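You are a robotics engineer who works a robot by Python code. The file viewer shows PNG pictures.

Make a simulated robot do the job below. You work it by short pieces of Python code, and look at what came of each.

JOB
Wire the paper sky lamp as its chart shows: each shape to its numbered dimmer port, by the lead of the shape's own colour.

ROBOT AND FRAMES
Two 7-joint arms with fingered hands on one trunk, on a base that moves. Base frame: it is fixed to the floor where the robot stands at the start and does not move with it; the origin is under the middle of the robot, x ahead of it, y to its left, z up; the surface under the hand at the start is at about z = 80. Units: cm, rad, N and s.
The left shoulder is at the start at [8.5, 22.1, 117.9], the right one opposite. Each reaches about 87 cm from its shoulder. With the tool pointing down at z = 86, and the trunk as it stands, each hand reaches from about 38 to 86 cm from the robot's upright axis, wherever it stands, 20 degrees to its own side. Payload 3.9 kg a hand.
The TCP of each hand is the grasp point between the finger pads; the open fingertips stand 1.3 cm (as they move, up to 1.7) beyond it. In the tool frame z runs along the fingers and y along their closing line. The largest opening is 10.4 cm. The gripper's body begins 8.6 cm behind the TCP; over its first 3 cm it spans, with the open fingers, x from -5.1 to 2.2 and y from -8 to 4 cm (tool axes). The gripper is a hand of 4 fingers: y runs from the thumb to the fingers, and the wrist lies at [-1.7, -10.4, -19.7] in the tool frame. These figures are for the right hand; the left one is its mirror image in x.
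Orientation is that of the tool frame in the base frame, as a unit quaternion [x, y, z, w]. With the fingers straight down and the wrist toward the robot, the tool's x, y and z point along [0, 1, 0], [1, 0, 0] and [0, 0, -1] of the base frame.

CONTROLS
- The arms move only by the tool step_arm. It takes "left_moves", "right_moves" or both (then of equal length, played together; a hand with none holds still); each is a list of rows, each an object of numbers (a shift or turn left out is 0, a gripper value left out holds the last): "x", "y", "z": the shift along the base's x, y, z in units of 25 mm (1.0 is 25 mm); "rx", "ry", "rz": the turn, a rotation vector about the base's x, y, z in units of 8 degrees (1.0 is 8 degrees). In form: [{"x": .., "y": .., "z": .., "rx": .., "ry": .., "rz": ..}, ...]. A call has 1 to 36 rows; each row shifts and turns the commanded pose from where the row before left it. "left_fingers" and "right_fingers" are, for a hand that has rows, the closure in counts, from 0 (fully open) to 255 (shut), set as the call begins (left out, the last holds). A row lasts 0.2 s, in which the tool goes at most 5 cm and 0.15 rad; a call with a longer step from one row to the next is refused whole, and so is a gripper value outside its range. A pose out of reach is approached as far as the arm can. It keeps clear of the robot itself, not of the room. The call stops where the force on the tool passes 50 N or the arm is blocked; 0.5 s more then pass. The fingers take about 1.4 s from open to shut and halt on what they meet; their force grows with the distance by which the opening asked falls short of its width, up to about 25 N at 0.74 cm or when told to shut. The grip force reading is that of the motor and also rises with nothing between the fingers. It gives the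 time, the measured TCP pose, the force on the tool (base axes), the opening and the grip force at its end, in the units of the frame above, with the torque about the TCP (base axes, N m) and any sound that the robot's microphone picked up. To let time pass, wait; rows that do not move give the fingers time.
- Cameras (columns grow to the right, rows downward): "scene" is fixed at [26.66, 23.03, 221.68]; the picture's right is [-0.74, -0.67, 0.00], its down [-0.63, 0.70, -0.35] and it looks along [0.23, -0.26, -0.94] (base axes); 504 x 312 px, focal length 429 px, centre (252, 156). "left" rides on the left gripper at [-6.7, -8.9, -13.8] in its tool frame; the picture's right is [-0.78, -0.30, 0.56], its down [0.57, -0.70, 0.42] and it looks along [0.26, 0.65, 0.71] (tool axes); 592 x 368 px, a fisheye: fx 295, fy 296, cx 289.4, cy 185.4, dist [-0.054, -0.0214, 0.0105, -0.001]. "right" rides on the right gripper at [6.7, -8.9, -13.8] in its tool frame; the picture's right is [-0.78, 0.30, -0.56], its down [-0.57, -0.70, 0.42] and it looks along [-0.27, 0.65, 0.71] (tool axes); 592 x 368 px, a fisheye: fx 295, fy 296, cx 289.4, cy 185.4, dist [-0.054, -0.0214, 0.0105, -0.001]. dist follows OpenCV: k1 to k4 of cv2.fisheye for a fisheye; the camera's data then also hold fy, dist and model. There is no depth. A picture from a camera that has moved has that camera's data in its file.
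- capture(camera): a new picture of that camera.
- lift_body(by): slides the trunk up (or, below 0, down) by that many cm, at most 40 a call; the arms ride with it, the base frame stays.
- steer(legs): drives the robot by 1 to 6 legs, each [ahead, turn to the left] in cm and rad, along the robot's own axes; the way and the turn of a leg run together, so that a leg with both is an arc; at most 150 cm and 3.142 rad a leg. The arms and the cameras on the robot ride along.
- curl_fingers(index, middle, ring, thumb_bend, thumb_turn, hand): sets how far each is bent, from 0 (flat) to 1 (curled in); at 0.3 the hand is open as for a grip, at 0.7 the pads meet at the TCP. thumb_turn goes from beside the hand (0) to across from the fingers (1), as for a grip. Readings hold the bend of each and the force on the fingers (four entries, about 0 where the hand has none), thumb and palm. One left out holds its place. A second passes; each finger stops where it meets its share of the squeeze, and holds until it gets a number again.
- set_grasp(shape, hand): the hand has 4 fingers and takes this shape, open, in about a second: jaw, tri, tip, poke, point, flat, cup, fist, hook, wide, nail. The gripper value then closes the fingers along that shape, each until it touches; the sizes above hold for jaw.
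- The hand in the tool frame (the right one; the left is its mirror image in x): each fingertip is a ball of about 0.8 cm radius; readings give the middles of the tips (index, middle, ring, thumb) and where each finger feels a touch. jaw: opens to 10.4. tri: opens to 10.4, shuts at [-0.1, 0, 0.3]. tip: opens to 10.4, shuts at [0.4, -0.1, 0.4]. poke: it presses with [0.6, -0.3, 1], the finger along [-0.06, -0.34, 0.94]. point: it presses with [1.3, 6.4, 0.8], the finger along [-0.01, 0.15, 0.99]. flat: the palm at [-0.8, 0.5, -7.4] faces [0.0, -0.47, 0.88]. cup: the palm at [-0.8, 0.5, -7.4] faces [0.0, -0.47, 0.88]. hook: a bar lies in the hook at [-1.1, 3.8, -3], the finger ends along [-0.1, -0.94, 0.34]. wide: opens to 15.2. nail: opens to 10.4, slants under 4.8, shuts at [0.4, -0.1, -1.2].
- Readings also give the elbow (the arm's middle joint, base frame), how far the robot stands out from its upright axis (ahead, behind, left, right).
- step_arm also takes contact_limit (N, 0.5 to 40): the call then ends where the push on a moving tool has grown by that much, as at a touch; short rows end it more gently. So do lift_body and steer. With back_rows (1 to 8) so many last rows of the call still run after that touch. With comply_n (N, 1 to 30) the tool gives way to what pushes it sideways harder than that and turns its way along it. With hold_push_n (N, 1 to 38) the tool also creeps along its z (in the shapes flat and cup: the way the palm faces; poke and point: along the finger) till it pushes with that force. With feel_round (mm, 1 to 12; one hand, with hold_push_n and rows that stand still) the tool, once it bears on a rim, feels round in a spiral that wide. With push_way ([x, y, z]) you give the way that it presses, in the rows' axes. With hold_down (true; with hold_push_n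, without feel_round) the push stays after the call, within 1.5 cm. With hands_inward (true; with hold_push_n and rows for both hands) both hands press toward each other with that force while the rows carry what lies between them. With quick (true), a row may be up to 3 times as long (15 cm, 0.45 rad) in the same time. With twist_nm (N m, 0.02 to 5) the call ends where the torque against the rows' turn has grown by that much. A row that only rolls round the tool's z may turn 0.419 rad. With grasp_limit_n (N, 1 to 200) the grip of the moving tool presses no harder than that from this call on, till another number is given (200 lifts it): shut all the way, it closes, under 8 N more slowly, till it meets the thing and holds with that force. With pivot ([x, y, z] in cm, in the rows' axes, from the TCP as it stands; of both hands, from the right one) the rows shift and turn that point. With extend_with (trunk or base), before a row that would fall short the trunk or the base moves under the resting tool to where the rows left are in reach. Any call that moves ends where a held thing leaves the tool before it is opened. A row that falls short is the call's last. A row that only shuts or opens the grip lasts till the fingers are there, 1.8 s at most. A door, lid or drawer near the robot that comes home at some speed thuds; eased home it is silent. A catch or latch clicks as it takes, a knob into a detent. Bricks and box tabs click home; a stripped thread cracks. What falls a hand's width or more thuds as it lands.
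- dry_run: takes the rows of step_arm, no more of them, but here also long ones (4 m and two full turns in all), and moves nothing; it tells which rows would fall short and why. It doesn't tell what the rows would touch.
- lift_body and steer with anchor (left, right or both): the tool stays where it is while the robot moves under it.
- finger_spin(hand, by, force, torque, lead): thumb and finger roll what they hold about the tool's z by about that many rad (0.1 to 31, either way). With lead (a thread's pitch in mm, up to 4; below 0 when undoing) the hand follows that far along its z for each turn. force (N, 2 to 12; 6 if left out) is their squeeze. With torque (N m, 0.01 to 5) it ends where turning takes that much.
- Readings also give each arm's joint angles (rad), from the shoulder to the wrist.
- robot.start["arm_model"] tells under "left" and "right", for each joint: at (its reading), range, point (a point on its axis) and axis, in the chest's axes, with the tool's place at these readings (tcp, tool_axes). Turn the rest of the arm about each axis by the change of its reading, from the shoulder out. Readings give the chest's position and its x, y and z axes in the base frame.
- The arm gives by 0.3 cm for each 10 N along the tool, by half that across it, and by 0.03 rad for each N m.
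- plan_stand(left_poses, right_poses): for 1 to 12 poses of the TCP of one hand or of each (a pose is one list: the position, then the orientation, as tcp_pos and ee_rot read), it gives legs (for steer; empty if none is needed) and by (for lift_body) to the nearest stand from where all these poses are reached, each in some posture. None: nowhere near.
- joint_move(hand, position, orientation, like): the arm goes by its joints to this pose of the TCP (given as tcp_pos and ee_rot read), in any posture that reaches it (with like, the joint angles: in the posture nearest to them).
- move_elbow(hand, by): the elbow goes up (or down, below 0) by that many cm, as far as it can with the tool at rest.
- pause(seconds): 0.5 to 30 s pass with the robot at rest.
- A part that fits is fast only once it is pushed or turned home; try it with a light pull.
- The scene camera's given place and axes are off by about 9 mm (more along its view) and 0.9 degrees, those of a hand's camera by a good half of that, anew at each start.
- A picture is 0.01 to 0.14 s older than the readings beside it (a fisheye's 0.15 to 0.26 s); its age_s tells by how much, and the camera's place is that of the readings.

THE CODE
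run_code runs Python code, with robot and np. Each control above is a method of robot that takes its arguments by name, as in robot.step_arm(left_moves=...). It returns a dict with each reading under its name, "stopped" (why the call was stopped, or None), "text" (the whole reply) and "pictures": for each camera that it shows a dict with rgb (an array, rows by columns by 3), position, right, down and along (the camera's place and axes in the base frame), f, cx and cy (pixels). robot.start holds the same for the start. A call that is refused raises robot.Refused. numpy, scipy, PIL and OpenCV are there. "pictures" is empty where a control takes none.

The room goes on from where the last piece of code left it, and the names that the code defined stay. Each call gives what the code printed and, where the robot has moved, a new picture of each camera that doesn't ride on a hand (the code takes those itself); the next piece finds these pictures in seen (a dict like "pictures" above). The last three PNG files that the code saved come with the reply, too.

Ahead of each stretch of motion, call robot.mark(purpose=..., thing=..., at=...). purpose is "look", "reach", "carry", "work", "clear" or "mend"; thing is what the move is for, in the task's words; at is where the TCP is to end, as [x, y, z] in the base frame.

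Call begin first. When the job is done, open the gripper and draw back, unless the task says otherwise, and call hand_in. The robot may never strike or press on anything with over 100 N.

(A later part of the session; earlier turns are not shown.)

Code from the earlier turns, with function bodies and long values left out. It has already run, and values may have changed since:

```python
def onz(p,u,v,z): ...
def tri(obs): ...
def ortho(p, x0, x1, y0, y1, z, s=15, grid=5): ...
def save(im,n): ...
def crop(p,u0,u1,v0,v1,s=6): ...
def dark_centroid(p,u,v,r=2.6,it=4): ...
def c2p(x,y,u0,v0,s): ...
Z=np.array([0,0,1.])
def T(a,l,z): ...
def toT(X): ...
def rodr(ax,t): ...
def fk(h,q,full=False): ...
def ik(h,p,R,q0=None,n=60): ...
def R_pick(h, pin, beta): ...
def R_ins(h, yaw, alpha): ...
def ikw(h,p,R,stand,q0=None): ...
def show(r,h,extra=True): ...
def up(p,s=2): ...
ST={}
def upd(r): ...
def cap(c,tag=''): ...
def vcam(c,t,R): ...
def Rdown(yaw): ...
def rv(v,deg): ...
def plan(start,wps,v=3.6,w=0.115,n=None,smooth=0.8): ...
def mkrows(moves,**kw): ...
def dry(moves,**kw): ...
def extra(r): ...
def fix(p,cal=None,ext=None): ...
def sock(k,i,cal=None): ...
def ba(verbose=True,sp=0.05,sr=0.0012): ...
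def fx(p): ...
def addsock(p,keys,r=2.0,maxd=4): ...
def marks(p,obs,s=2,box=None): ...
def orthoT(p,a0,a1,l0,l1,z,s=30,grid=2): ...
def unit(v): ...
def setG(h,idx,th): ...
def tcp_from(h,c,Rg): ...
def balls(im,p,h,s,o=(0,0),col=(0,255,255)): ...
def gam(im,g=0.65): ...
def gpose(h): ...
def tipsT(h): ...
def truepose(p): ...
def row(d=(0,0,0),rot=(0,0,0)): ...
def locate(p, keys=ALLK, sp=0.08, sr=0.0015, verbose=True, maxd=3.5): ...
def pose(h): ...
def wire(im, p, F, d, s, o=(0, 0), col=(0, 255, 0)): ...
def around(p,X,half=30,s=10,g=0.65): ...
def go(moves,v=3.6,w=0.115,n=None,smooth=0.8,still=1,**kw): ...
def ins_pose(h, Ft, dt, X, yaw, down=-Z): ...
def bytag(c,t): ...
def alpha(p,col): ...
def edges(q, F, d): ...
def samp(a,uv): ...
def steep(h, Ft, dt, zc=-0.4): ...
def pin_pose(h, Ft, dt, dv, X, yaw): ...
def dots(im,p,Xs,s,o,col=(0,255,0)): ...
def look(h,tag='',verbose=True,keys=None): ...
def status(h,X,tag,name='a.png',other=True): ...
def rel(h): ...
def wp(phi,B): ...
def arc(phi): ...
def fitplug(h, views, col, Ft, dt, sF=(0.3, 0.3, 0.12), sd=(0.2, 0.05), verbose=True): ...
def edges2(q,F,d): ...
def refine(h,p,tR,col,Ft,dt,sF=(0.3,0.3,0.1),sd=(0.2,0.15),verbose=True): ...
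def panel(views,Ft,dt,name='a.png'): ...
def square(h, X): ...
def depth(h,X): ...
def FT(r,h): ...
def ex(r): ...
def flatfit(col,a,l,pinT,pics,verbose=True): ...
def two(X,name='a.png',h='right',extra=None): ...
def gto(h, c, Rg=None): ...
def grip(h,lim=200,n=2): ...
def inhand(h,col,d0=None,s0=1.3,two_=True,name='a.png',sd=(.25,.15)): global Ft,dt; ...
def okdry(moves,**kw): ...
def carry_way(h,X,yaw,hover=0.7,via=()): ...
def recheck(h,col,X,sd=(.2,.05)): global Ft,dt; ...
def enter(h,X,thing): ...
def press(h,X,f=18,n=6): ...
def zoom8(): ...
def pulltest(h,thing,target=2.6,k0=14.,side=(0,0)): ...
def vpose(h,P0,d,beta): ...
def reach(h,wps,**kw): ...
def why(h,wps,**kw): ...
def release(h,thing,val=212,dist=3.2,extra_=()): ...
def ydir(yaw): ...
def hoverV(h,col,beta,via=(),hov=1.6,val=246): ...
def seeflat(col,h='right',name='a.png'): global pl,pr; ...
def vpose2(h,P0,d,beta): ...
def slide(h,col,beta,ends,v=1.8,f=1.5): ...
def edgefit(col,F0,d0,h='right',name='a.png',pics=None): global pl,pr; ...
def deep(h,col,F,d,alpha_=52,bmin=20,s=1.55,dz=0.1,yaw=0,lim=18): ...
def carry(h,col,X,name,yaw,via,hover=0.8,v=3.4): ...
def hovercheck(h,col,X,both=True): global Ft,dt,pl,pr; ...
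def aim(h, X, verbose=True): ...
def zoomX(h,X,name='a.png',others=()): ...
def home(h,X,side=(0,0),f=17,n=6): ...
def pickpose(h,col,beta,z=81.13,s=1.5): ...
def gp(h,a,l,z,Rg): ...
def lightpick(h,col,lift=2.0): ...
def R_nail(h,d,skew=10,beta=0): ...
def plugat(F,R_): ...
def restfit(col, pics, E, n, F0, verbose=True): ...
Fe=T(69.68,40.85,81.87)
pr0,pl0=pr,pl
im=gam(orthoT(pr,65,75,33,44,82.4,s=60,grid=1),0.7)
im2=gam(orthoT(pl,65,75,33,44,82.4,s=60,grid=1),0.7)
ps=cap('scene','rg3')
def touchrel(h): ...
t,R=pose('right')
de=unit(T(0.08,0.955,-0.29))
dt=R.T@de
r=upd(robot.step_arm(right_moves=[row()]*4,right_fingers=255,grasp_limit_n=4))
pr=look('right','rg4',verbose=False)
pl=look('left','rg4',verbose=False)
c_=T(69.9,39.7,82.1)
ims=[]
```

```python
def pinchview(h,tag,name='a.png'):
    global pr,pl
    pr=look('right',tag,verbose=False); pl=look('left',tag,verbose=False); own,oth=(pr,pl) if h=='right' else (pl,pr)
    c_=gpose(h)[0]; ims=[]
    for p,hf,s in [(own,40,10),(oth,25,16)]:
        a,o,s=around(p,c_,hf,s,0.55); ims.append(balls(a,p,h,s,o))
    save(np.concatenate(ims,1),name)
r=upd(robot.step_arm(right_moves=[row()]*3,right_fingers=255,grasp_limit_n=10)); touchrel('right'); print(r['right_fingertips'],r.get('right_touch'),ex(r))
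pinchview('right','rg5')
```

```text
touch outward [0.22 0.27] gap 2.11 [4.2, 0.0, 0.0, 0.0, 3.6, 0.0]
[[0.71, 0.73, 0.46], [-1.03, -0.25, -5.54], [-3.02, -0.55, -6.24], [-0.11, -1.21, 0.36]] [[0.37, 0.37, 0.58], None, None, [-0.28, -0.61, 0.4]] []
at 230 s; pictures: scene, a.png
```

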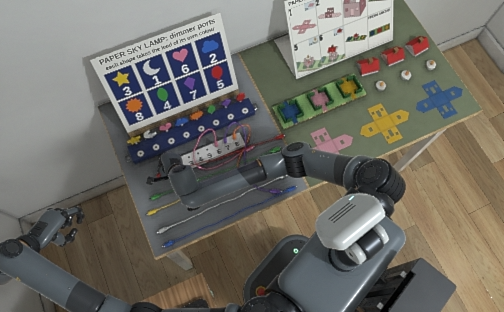

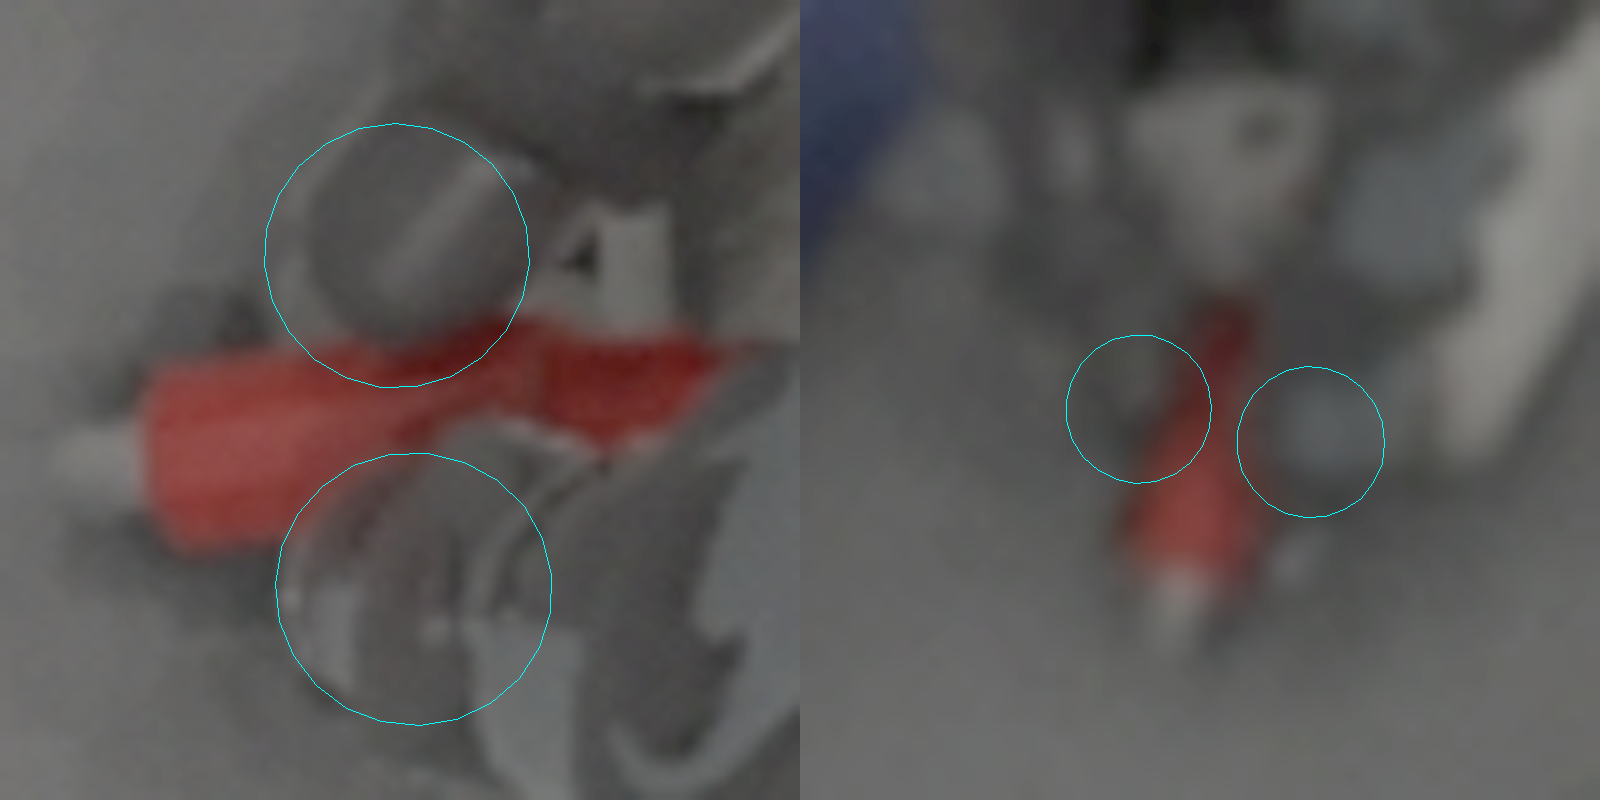

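```python
t,R=pose('right'); tips=np.array(ST['right_fingertips']); cm=(tips[0]+tips[3])/2
print(toT(pr['position']).round(1),toT(pl['position']).round(1),len(pl['ob']))
res=[]
for th in (15,30,45):
    d0=R.T@unit(ydir(-3)*np.cos(np.radians(th))-Z*np.sin(np.radians(th))); F0=cm+1.7*d0+R.T@T(0,0,-0.2)
    F1,d1=fitplug('right',[(pr,(t,R)),(pl,(t,R))],'red',F0,d0,sF=(.4,.3,.4),sd=(.25,.3))
    Ft,dt=refine('right',pr,(t,R),'red',F1,d1,sF=(.3,.3,.15),sd=(.2,.25)); print(toT(t+R@Ft).round(2),toT(R@dt).round(2)); rel('right'); res.append((Ft,dt))
Ft,dt=res[1]; panel([(pr,(t,R)),(pl,(t,R))],Ft,dt)
```

```text
[63.1 42.2 98.4] [ 46.2  69.7 115.4] 4
fit [-0.26   0.014  0.218  0.012 -0.05 ] Ft [ 1.15 -0.69  1.63] dt [ 0.708 -0.389  0.59 ] cost -15.5
refine [-0.016 -0.022  0.055  0.01   0.31  -0.668] n [18, 13, 1] med 0.84
[69.81 40.74 80.93] [ 0.02  0.88 -0.48]
pinch behind front 1.61, axis offset along closing 0.08, outward 0.38, angle to closing 2.2, alpha 37.2
fit [-0.199  0.002  0.149 -0.082  0.157] Ft [ 0.89 -0.39  2.01] dt [ 0.474 -0.134  0.87 ] cost -15.8
refine [-0.075 -0.027  0.059  0.015 -0.123 -0.681] n [18, 13, 1] med 0.89
[69.81 40.73 80.94] [ 0.03  0.86 -0.5 ]
pinch behind front 1.60, axis offset along closing 0.06, outward 0.34, angle to closing 2.8, alpha 35.9
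fit [-0.135 -0.022  0.02  -0.171  0.06 ] Ft [ 0.81 -0.32  2.05] dt [ 0.382 -0.049  0.923] cost -15.9
refine [-0.124 -0.032  0.096  0.016 -0.245 -0.701] n [18, 13, 1] med 0.84
[69.8  40.72 80.97] [ 0.04  0.86 -0.52]
pinch behind front 1.59, axis offset along closing 0.04, outward 0.29, angle to closing 3.2, alpha 35.0
at 230 s; pictures: a.png
```

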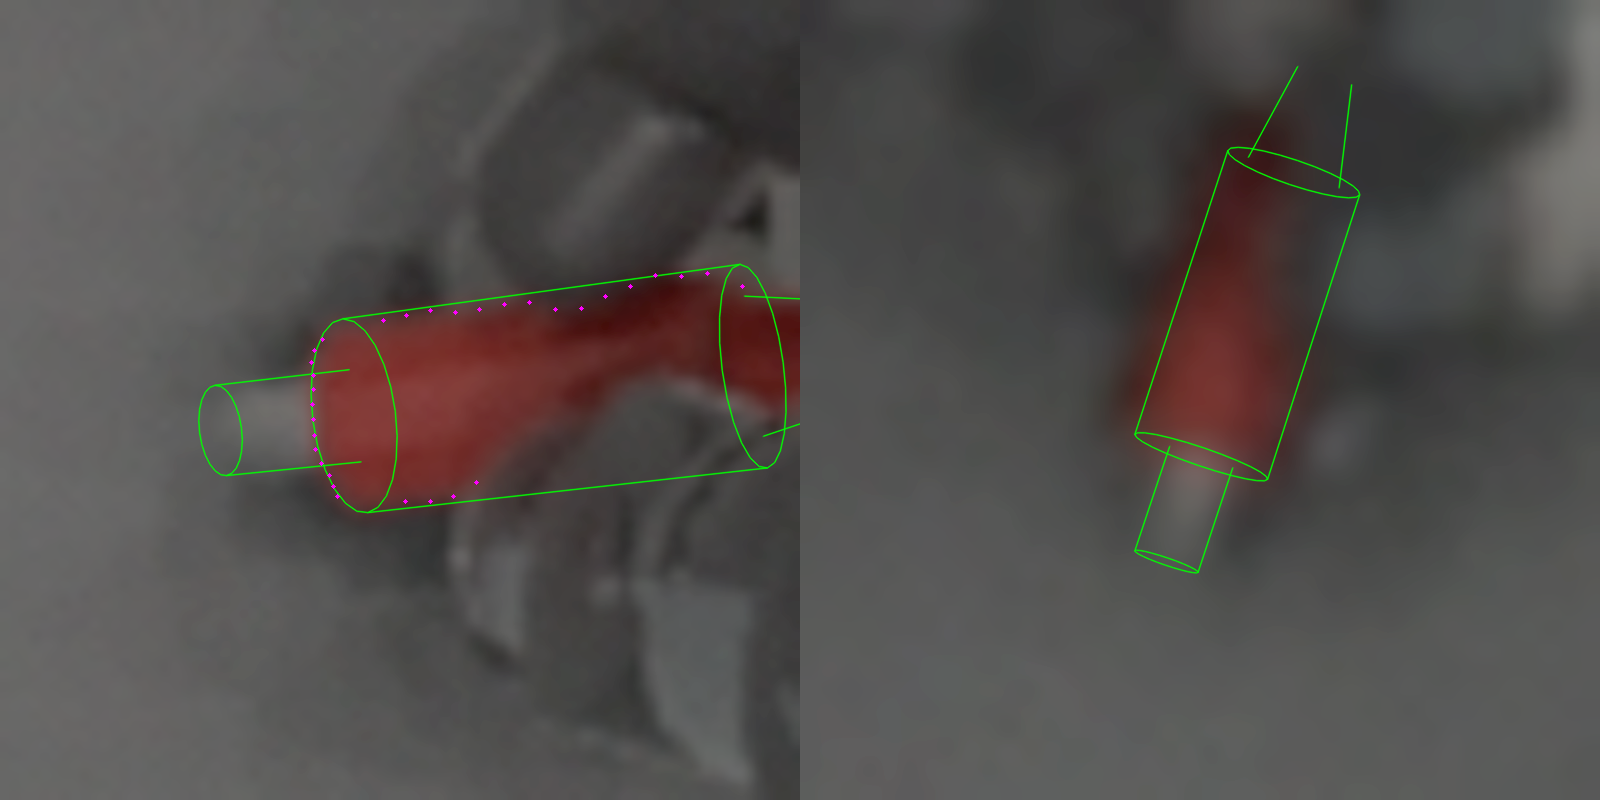

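```python
Fe,de=t+R@Ft,R@dt
c0,Rg0=gpose('right'); Rg=R_pick('right',ydir(1),20); n=unit(Rg[:,2]-de*(de@Rg[:,2]))
tgt=Fe-1.5*de+0.0*n; cur=t+R@cm; print(toT(cur).round(2),toT(tgt).round(2),toT(c0).round(2))
G=tcp_from('right',c0+(tgt-cur)*[1,1,1],Rg)
a=mkrows({'right':[G]},n=2)['right_moves']
r=upd(robot.step_arm(right_moves=[row()]*2+a+[row()],right_fingers=216)); print(r['right_gripper_width'],FT(r,'right'),r['right_finger forces'])
pinchview('right','rg6'); t,R=pose('right')
F1,d1=fitplug('right',[(pr,(t,R)),(pl,(t,R))],'red',R.T@(Fe-t),R.T@de,sF=(.3,.3,.3),sd=(.2,.2))
Ft,dt=refine('right',pr,(t,R),'red',F1,d1,sF=(.3,.3,.15),sd=(.2,.2)); print(toT(t+R@Ft).round(2),toT(R@dt).round(2)); rel('right')
panel([(pr,(t,R)),(pl,(t,R))],Ft,dt,'b.png')
```

```text
[69.69 39.51 82.04] [69.76 39.43 81.7 ] [69.71 39.47 82.14]
1.55 ('F', [-0.1, 0.4, -0.6], 'mean', None) [0.0, 0.1, 0.1, 0.0, 0.1, 0.0]
fit [ 0.425 -0.202  0.013 -0.147  0.039] Ft [ 1.42 -0.42  1.82] dt [ 0.632 -0.156  0.76 ] cost -19.6
refine [ 0.032  0.018  0.284  0.003 -0.156 -0.093] n [27, 13, 4] med 0.88
[70.23 41.18 80.7 ] [ 0.13  0.93 -0.35]
pinch behind front 1.88, axis offset along closing 0.01, outward 0.54, angle to closing -2.8, alpha 48.7
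at 231 s; pictures: scene, a.png, b.png
```

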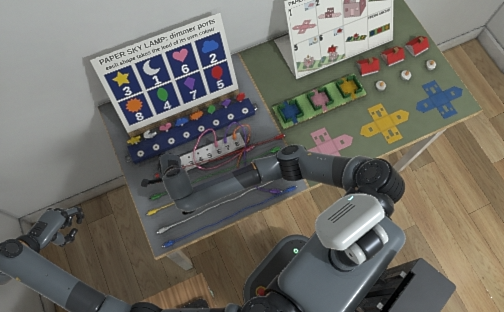

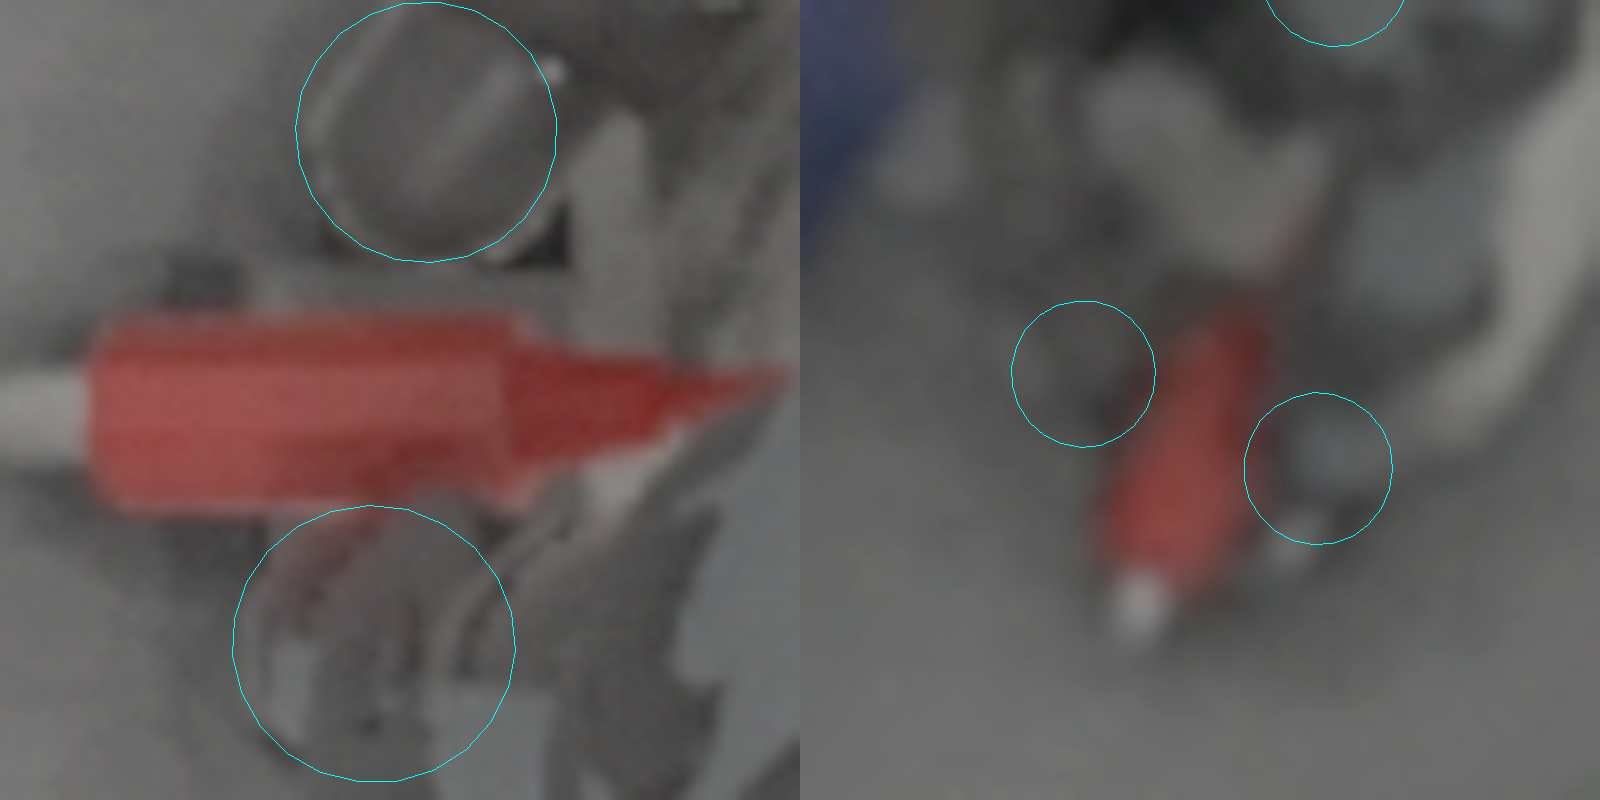

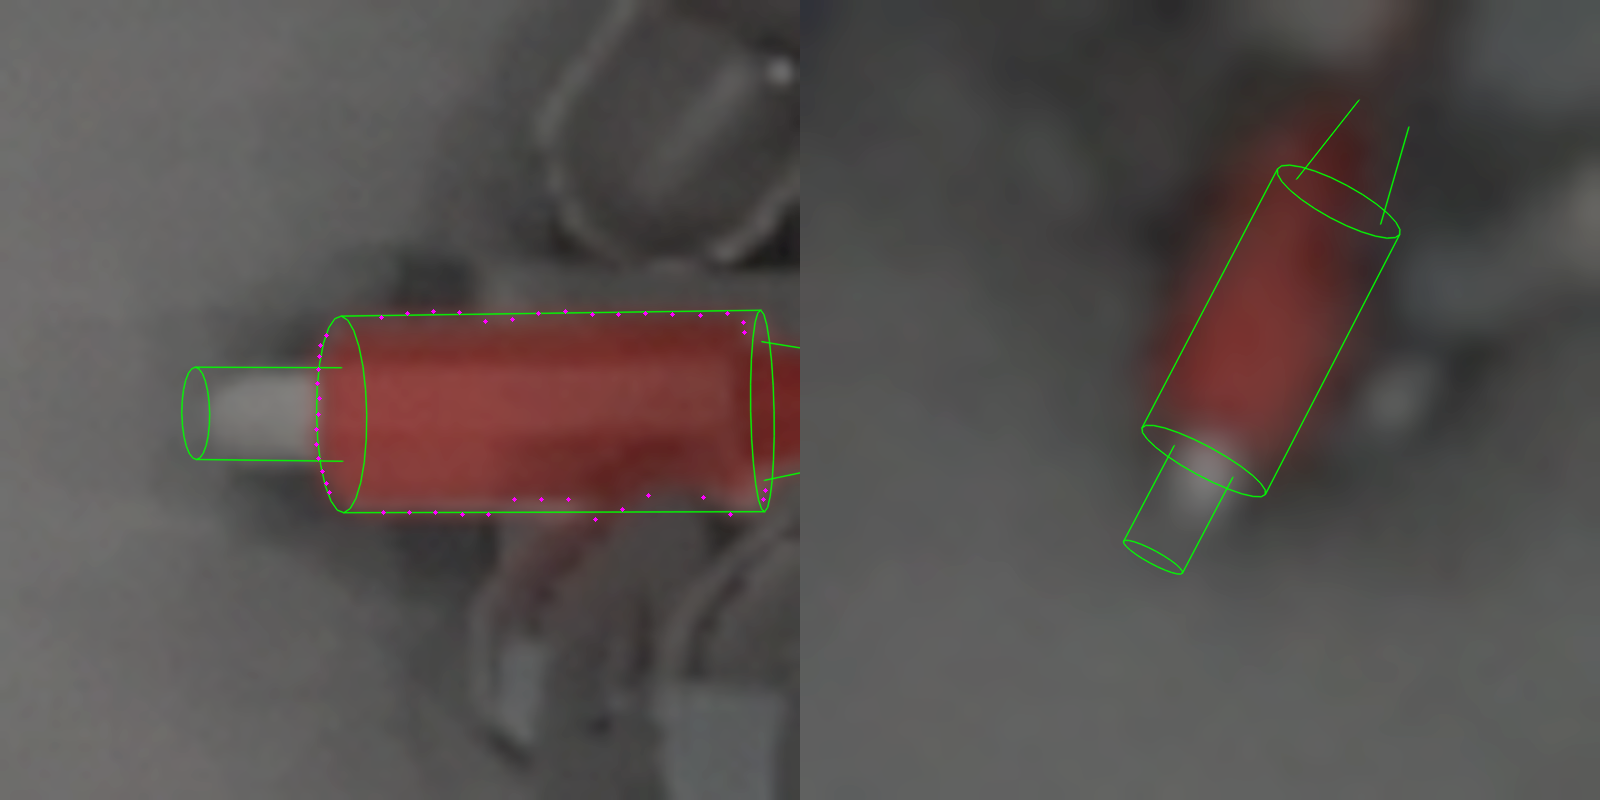

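```python
dt=unit(d1+dt); t,R=pose('right')
r=go({'right':[(t+0.25*(R@dt)+T(0.05,0,0),R)]},n=1,still=0)
r=upd(robot.step_arm(right_moves=[row()]*3,right_fingers=255,grasp_limit_n=5)); touchrel('right'); print(r['right_fingertips'],r.get('right_touch'),ex(r))
pinchview('right','rg7')
```

```text
right rows 1 err [-0.03 -0.1  -0.16] rot 0.004 w 1.56 ff [0.0, 0.1, 0.1, 0.0, 0.0, 0.1] F [-0.3, 0.7, -0.7]
touch outward [0.13 0.15] gap 2.32 [5.1, 0.0, 0.0, 0.0, 5.0, 0.0]
[[0.71, 0.88, 0.54], [-1.05, -0.26, -5.3], [-2.99, -0.73, -6.14], [-0.07, -1.29, 0.3]] [[0.48, 0.36, 0.62], None, None, [-0.04, -0.59, 0.38]] []
at 233 s; pictures: scene, a.png
```

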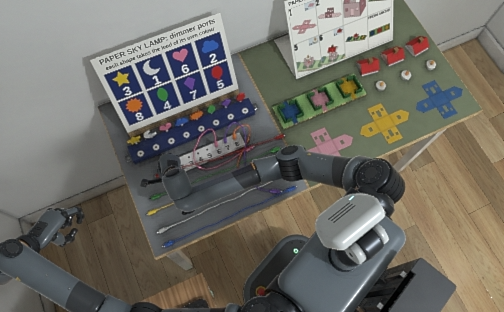

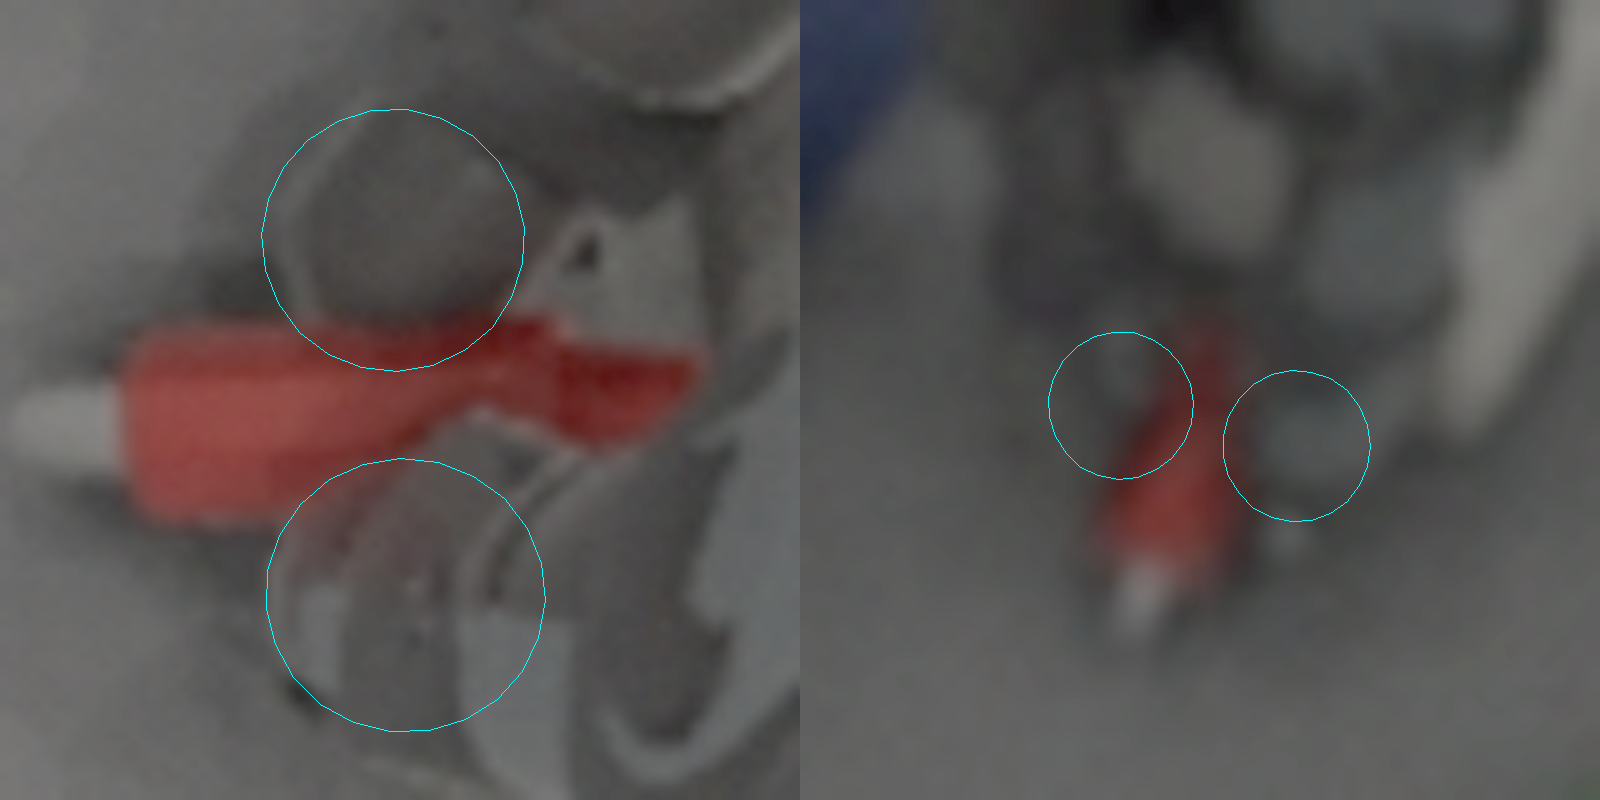

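```python
r=upd(robot.step_arm(right_moves=[row()]*4,right_fingers=255,grasp_limit_n=17)); touchrel('right'); print(r['right_fingertips'],r.get('right_touch'),ex(r),FT(r,'right'))
pinchview('right','rg8')
```

```text
touch outward [0.26 0.23] gap 2.06 [15.4, 0.0, 0.1, 0.0, 16.2, 0.1]
[[0.7, 0.43, 0.36], [-1.14, -0.19, -5.65], [-2.97, -0.51, -6.36], [-0.46, -1.27, 0.3]] [[0.41, 0.35, 0.53], None, None, [-0.27, -0.57, 0.4]] [] ('F', [-0.7, 3.0, 1.0], 'mean', [-0.1, 2.2, 1.4])
at 235 s; pictures: scene, a.png
```

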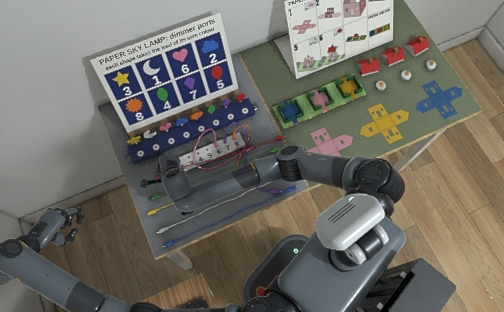

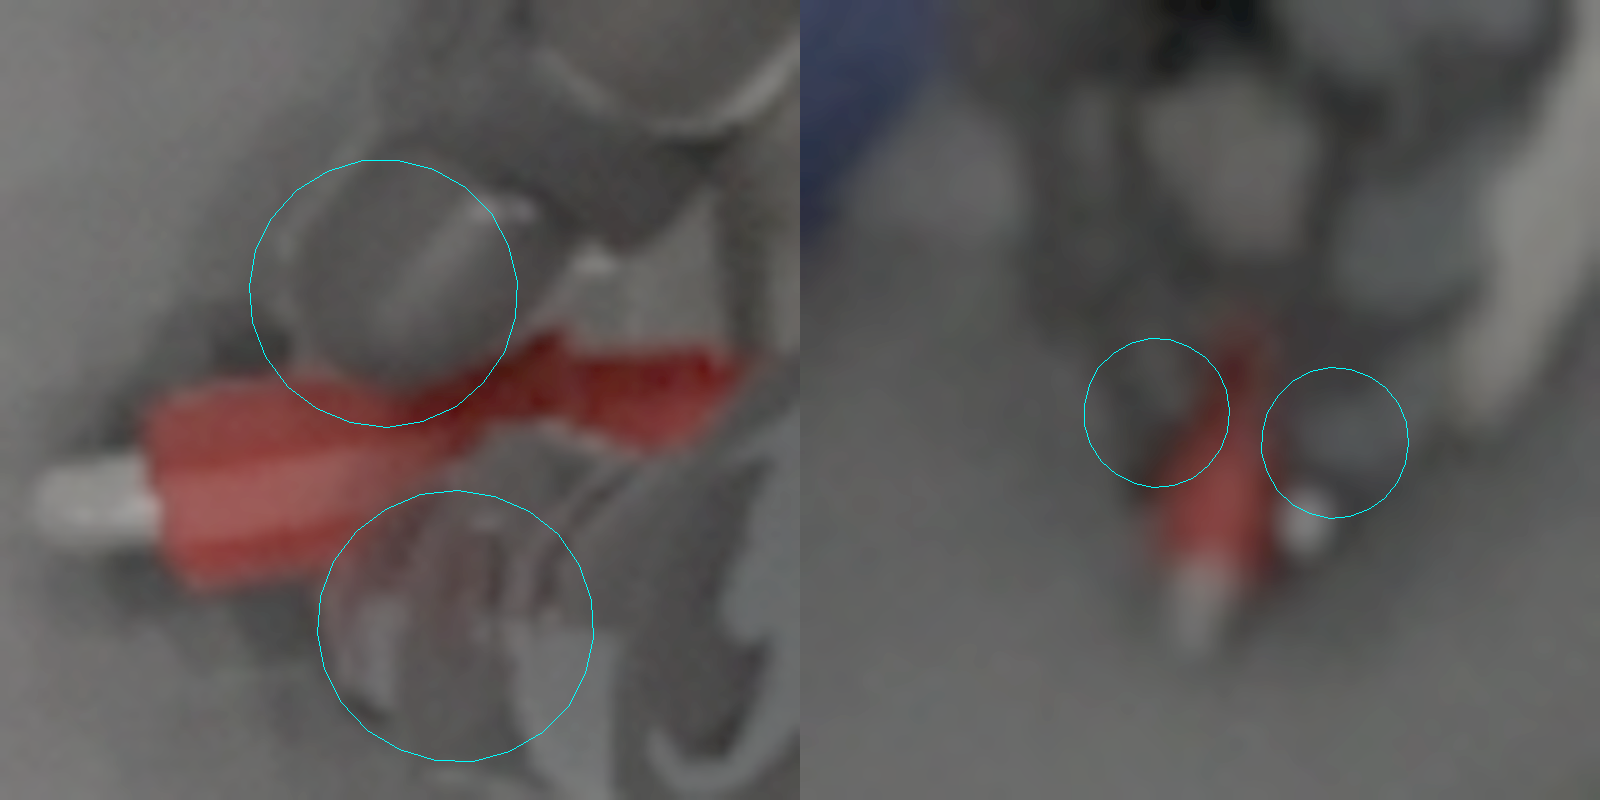

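```python
t,R=pose('right'); fT=unit(T(0,-0.42,-0.9))
r=upd(robot.step_arm(right_moves=[row(),row(),row(0.11*fT),row(0.11*fT)],right_fingers=216)); print(r['right_gripper_width'],FT(r,'right'),r['right_finger forces'])
r=upd(robot.step_arm(right_moves=[row()]*3,right_fingers=255,grasp_limit_n=5)); touchrel('right'); print(r['right_fingertips'],r.get('right_touch'),ex(r),FT(r,'right'))
pinchview('right','rg9')
```

```text
1.7 ('F', [0.6, 0.5, 0.7], 'mean', None) [1.6, 0.0, 0.1, 0.1, 0.1, 0.0]
touch outward [-0.05  0.03] gap 2.30 [5.9, 0.0, 0.1, 0.0, 5.9, 0.1]
[[0.67, 0.81, 0.52], [-1.1, -0.3, -5.32], [-2.95, -0.7, -6.07], [-0.21, -1.3, 0.26]] [[0.47, 0.24, 0.42], None, None, [0.13, -0.67, 0.45]] [] ('F', [-0.6, 0.5, 0.2], 'mean', [0.1, 0.1, 0.6])
at 239 s; pictures: scene, a.png
```

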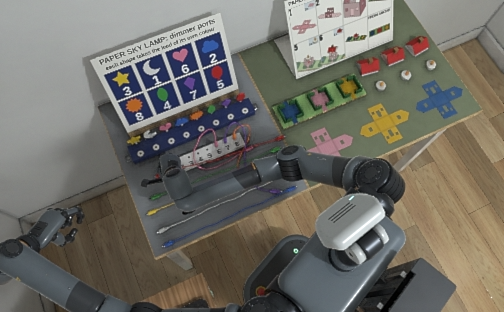

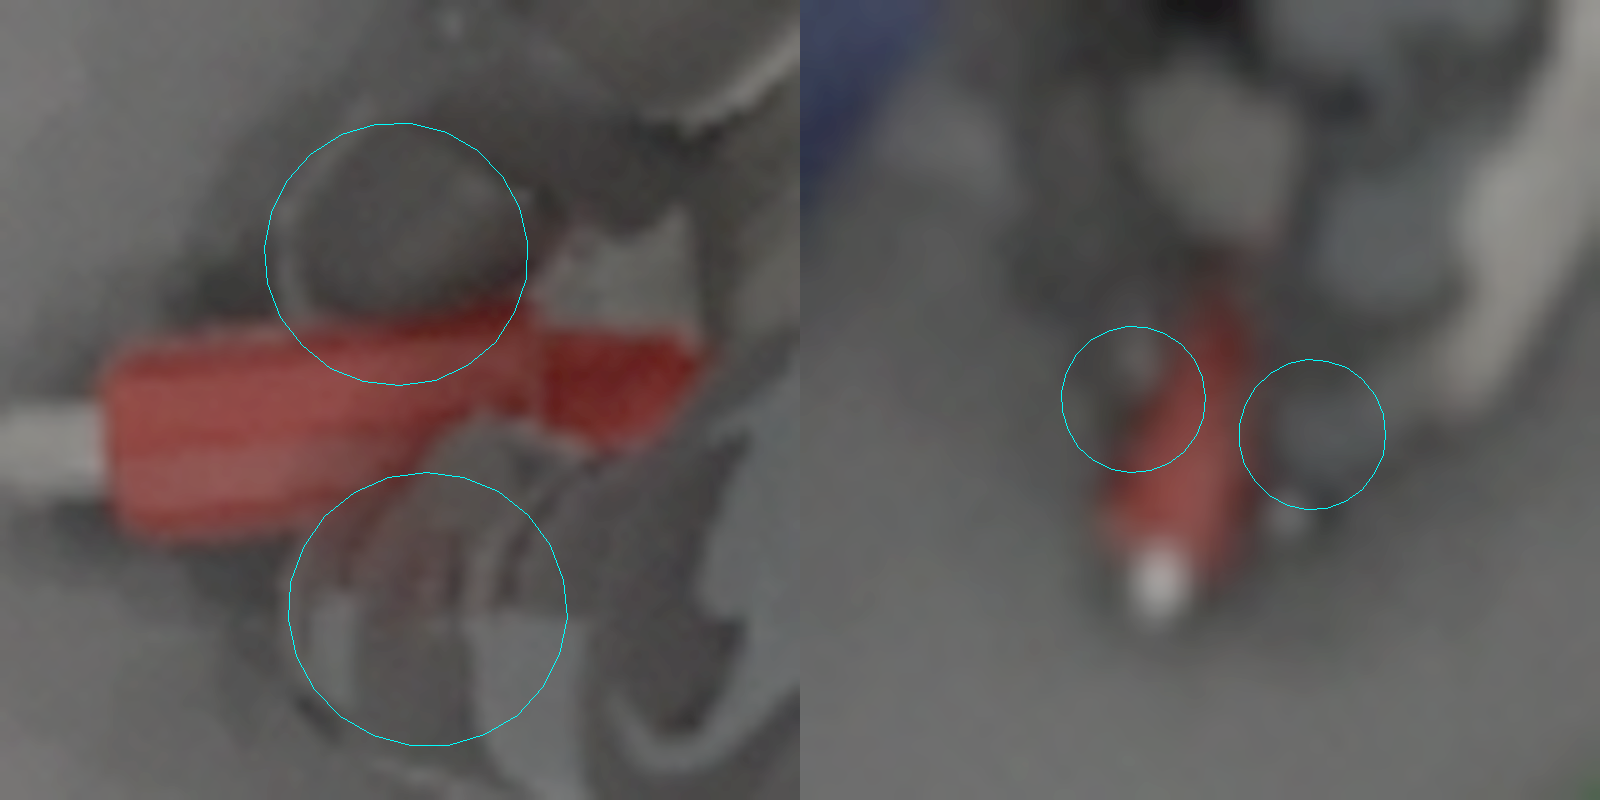

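```python
r=upd(robot.step_arm(right_moves=[row()]*2,right_fingers=255,grasp_limit_n=9)); o=touchrel('right'); print(r['right_fingertips'],r.get('right_touch'),ex(r),FT(r,'right'))
if o is not None and o>-0.15:
    r=upd(robot.step_arm(right_moves=[row()]*3,right_fingers=255,grasp_limit_n=15)); o=touchrel('right'); print(r['right_fingertips'],r.get('right_touch'),ex(r),FT(r,'right'))
pinchview('right','rg10')
```

```text
touch outward [-0.   -0.01] gap 2.19 [10.4, 0.1, 0.1, 0.0, 10.4, 0.0]
[[0.73, 0.74, 0.49], [-1.1, -0.31, -5.7], [-3.0, -0.34, -6.31], [-0.24, -1.21, 0.27]] [[0.53, 0.34, 0.44], None, None, [0.01, -0.71, 0.32]] [] ('F', [0.7, 1.7, 0.4], 'mean', [-0.3, 0.3, 0.6])
touch outward [-0.12 -0.09] gap 2.11 [16.0, 0.0, 0.0, 0.0, 16.0, 0.1]
[[0.72, 0.62, 0.59], [-1.11, -0.11, -5.7], [-2.99, -0.38, -6.45], [-0.43, -1.13, 0.3]] [[0.46, 0.16, 0.38], None, None, [-0.11, -0.71, 0.28]] [] ('F', [-1.4, 1.0, 1.5], 'mean', [-0.0, 1.0, 0.9])
at 241 s; pictures: scene, a.png
```

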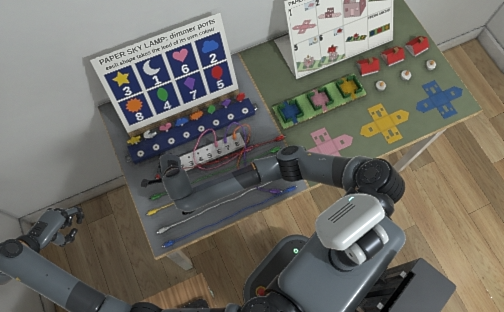

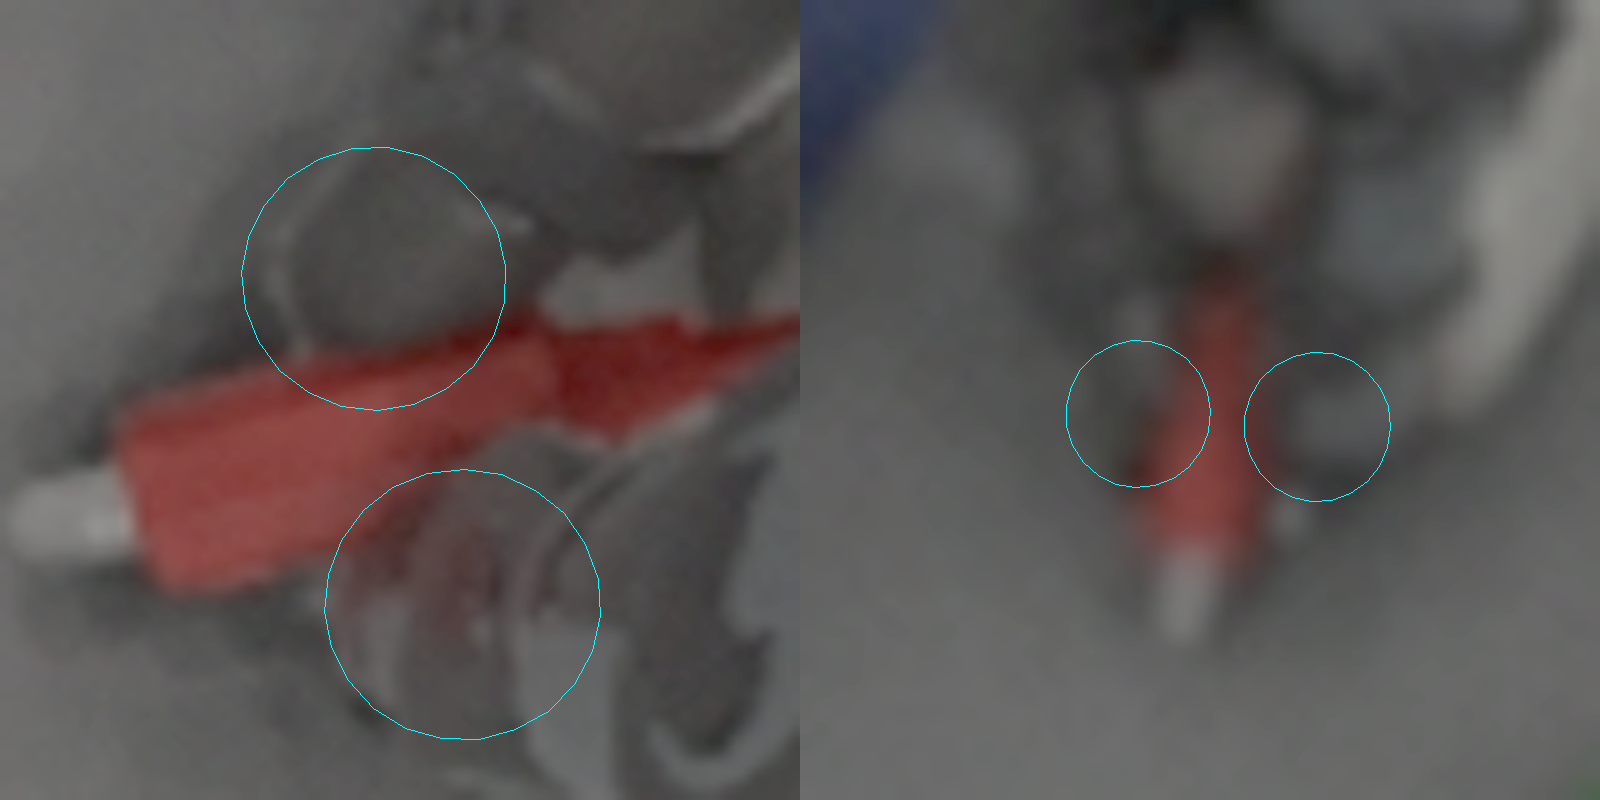

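```python
t,R=pose('right'); robot.mark(purpose='carry',thing='red lead plug to dimmer port 5',at=(t+T(0,0.4,2.2)).round(1).tolist())
r=go({'right':[(t+T(0,0.4,2.2),R)]},v=1.2,still=2)
pr=look('right','rg11',verbose=False); pl=look('left','rg11',verbose=False); t,R=pose('right')
inhand('right','red',d0=unit(T(-0.1,0.9,-0.42)),s0=1.75,two_=True,sd=(.25,.12)); touchrel('right'); print(r['right_fingertips'],r.get('right_touch'))
```

```text
right rows 6 err [-0.07 -0.05 -0.04] rot 0.004 w 0.01 ff [15.4, 0.0, 0.1, 0.1, 15.5, 0.0] F [0.8, -0.2, 0.3]
fit [-0.087  0.003  0.011 -0.022  0.003] Ft [ 0.94 -1.08  1.6 ] dt [ 0.54  -0.486  0.687] cost -17.1
coarse dir [-0.162  0.892 -0.422]
pinch behind front 1.66, axis offset along closing -0.01, outward 0.01, angle to closing 1.3, alpha 46.4
refine [-0.049  0.011 -0.007 -0.009  0.151 -0.414] n [18, 13, 2] med 0.69
fine dir [-0.097  0.834 -0.544] cam over plug 4.95
pinch behind front 1.61, axis offset along closing -0.03, outward -0.04, angle to closing 3.9, alpha 38.4
touch outward [-0.12 -0.13] gap 2.25 [15.4, 0.0, 0.1, 0.1, 15.5, 0.0]
[[0.72, 0.62, 0.59], [-1.11, -0.11, -5.7], [-2.99, -0.38, -6.45], [-0.62, -1.16, 0.31]] [[0.46, 0.12, 0.44], None, None, [-0.16, -0.63, 0.25]]
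at 243 s; pictures: scene, a.png
```

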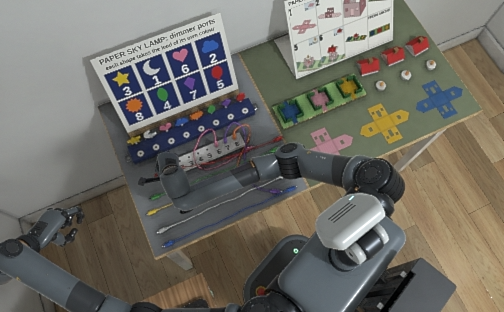

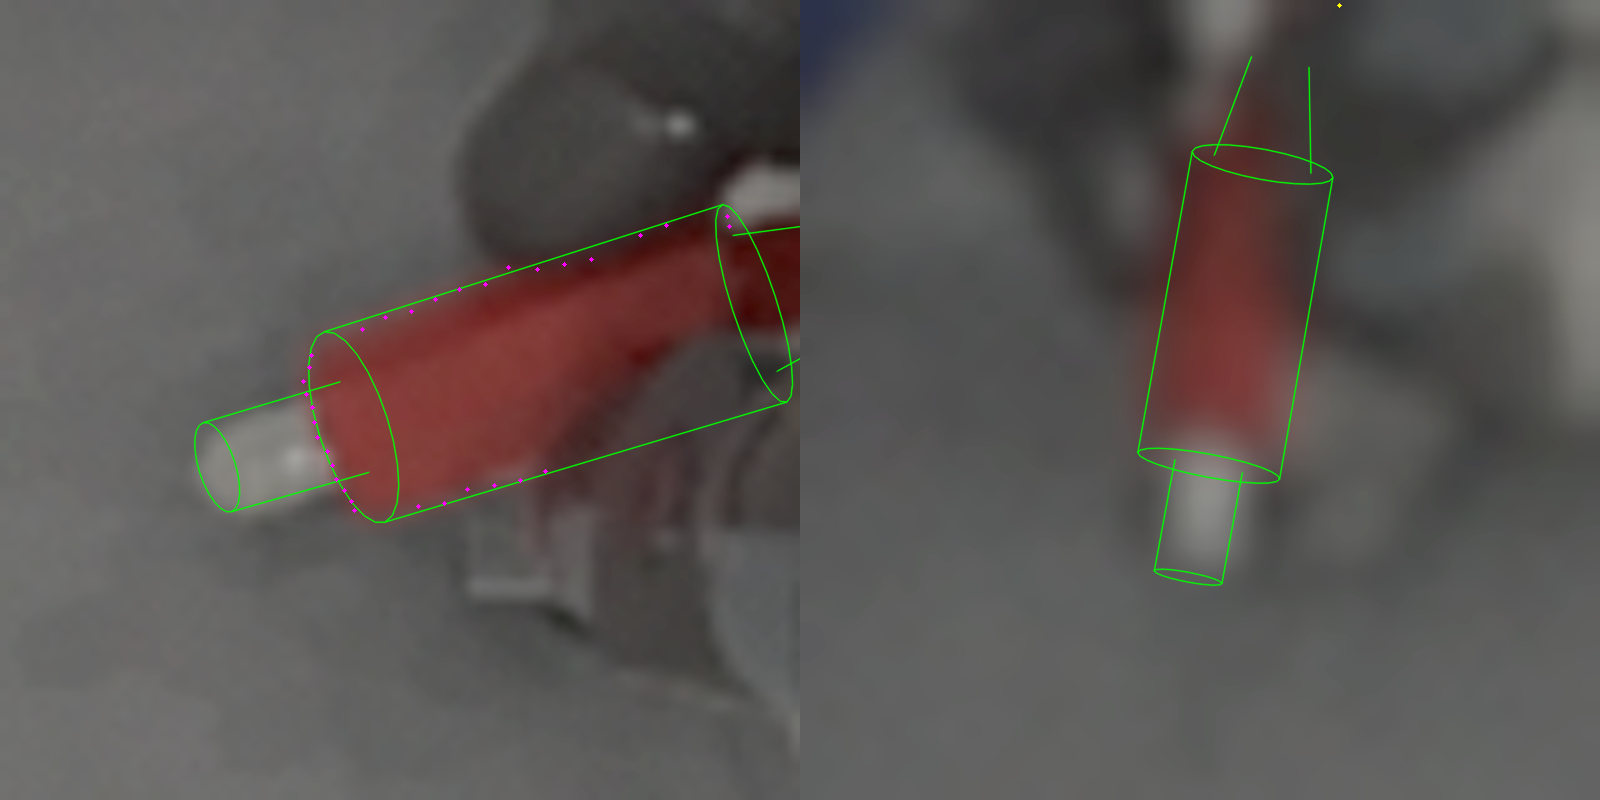

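```python
X5=sock('D',4); t,R=pose('right')
dt=unit(dt+0.3*(R.T@unit(T(-0.162,0.892,-0.422))))
r=carry('right','red',X5,'dimmer port 5',-10,via=[(T(67.5,37,89),0.25),(T(66,28,91),0.8)])
hovercheck('right','red',X5); aim('right',X5); print(depth('right',X5)); touchrel('right')
ps=cap('scene','r5'); save(gam(crop(pl,270,530,0,230,4),0.7),'b.png')
```

```text
right rows 19 err [0.05 0.05 0.05] rot 0.006 w 0.01 ff [15.9, 0.1, 0.1, 0.1, 15.7, 0.0] F [0.1, -0.6, 0.8]
n 6 8
refine [-0.011  0.01  -0.003  0.009 -0.065  0.043] n [19, 13, 1] med 1.16
dir [-0.057 -0.06  -0.997] tip rel [-0.08 -0.23  0.86]
dF [-0.04 -0.13 -0.04] dd [-0.002 -0.068 -0.04 ]
two-view dir [-0.124 -0.072 -0.99 ] tip rel [-0.21 -0.24  0.85]
pinch behind front 1.72, axis offset along closing 0.03, outward 0.19, angle to closing -2.8, alpha 43.1
[-0.08 -0.23  0.86]
touch outward [0.13 0.04] gap 2.07 [15.9, 0.1, 0.1, 0.1, 15.7, 0.0]
at 247 s; pictures: scene, a.png, b.png
```

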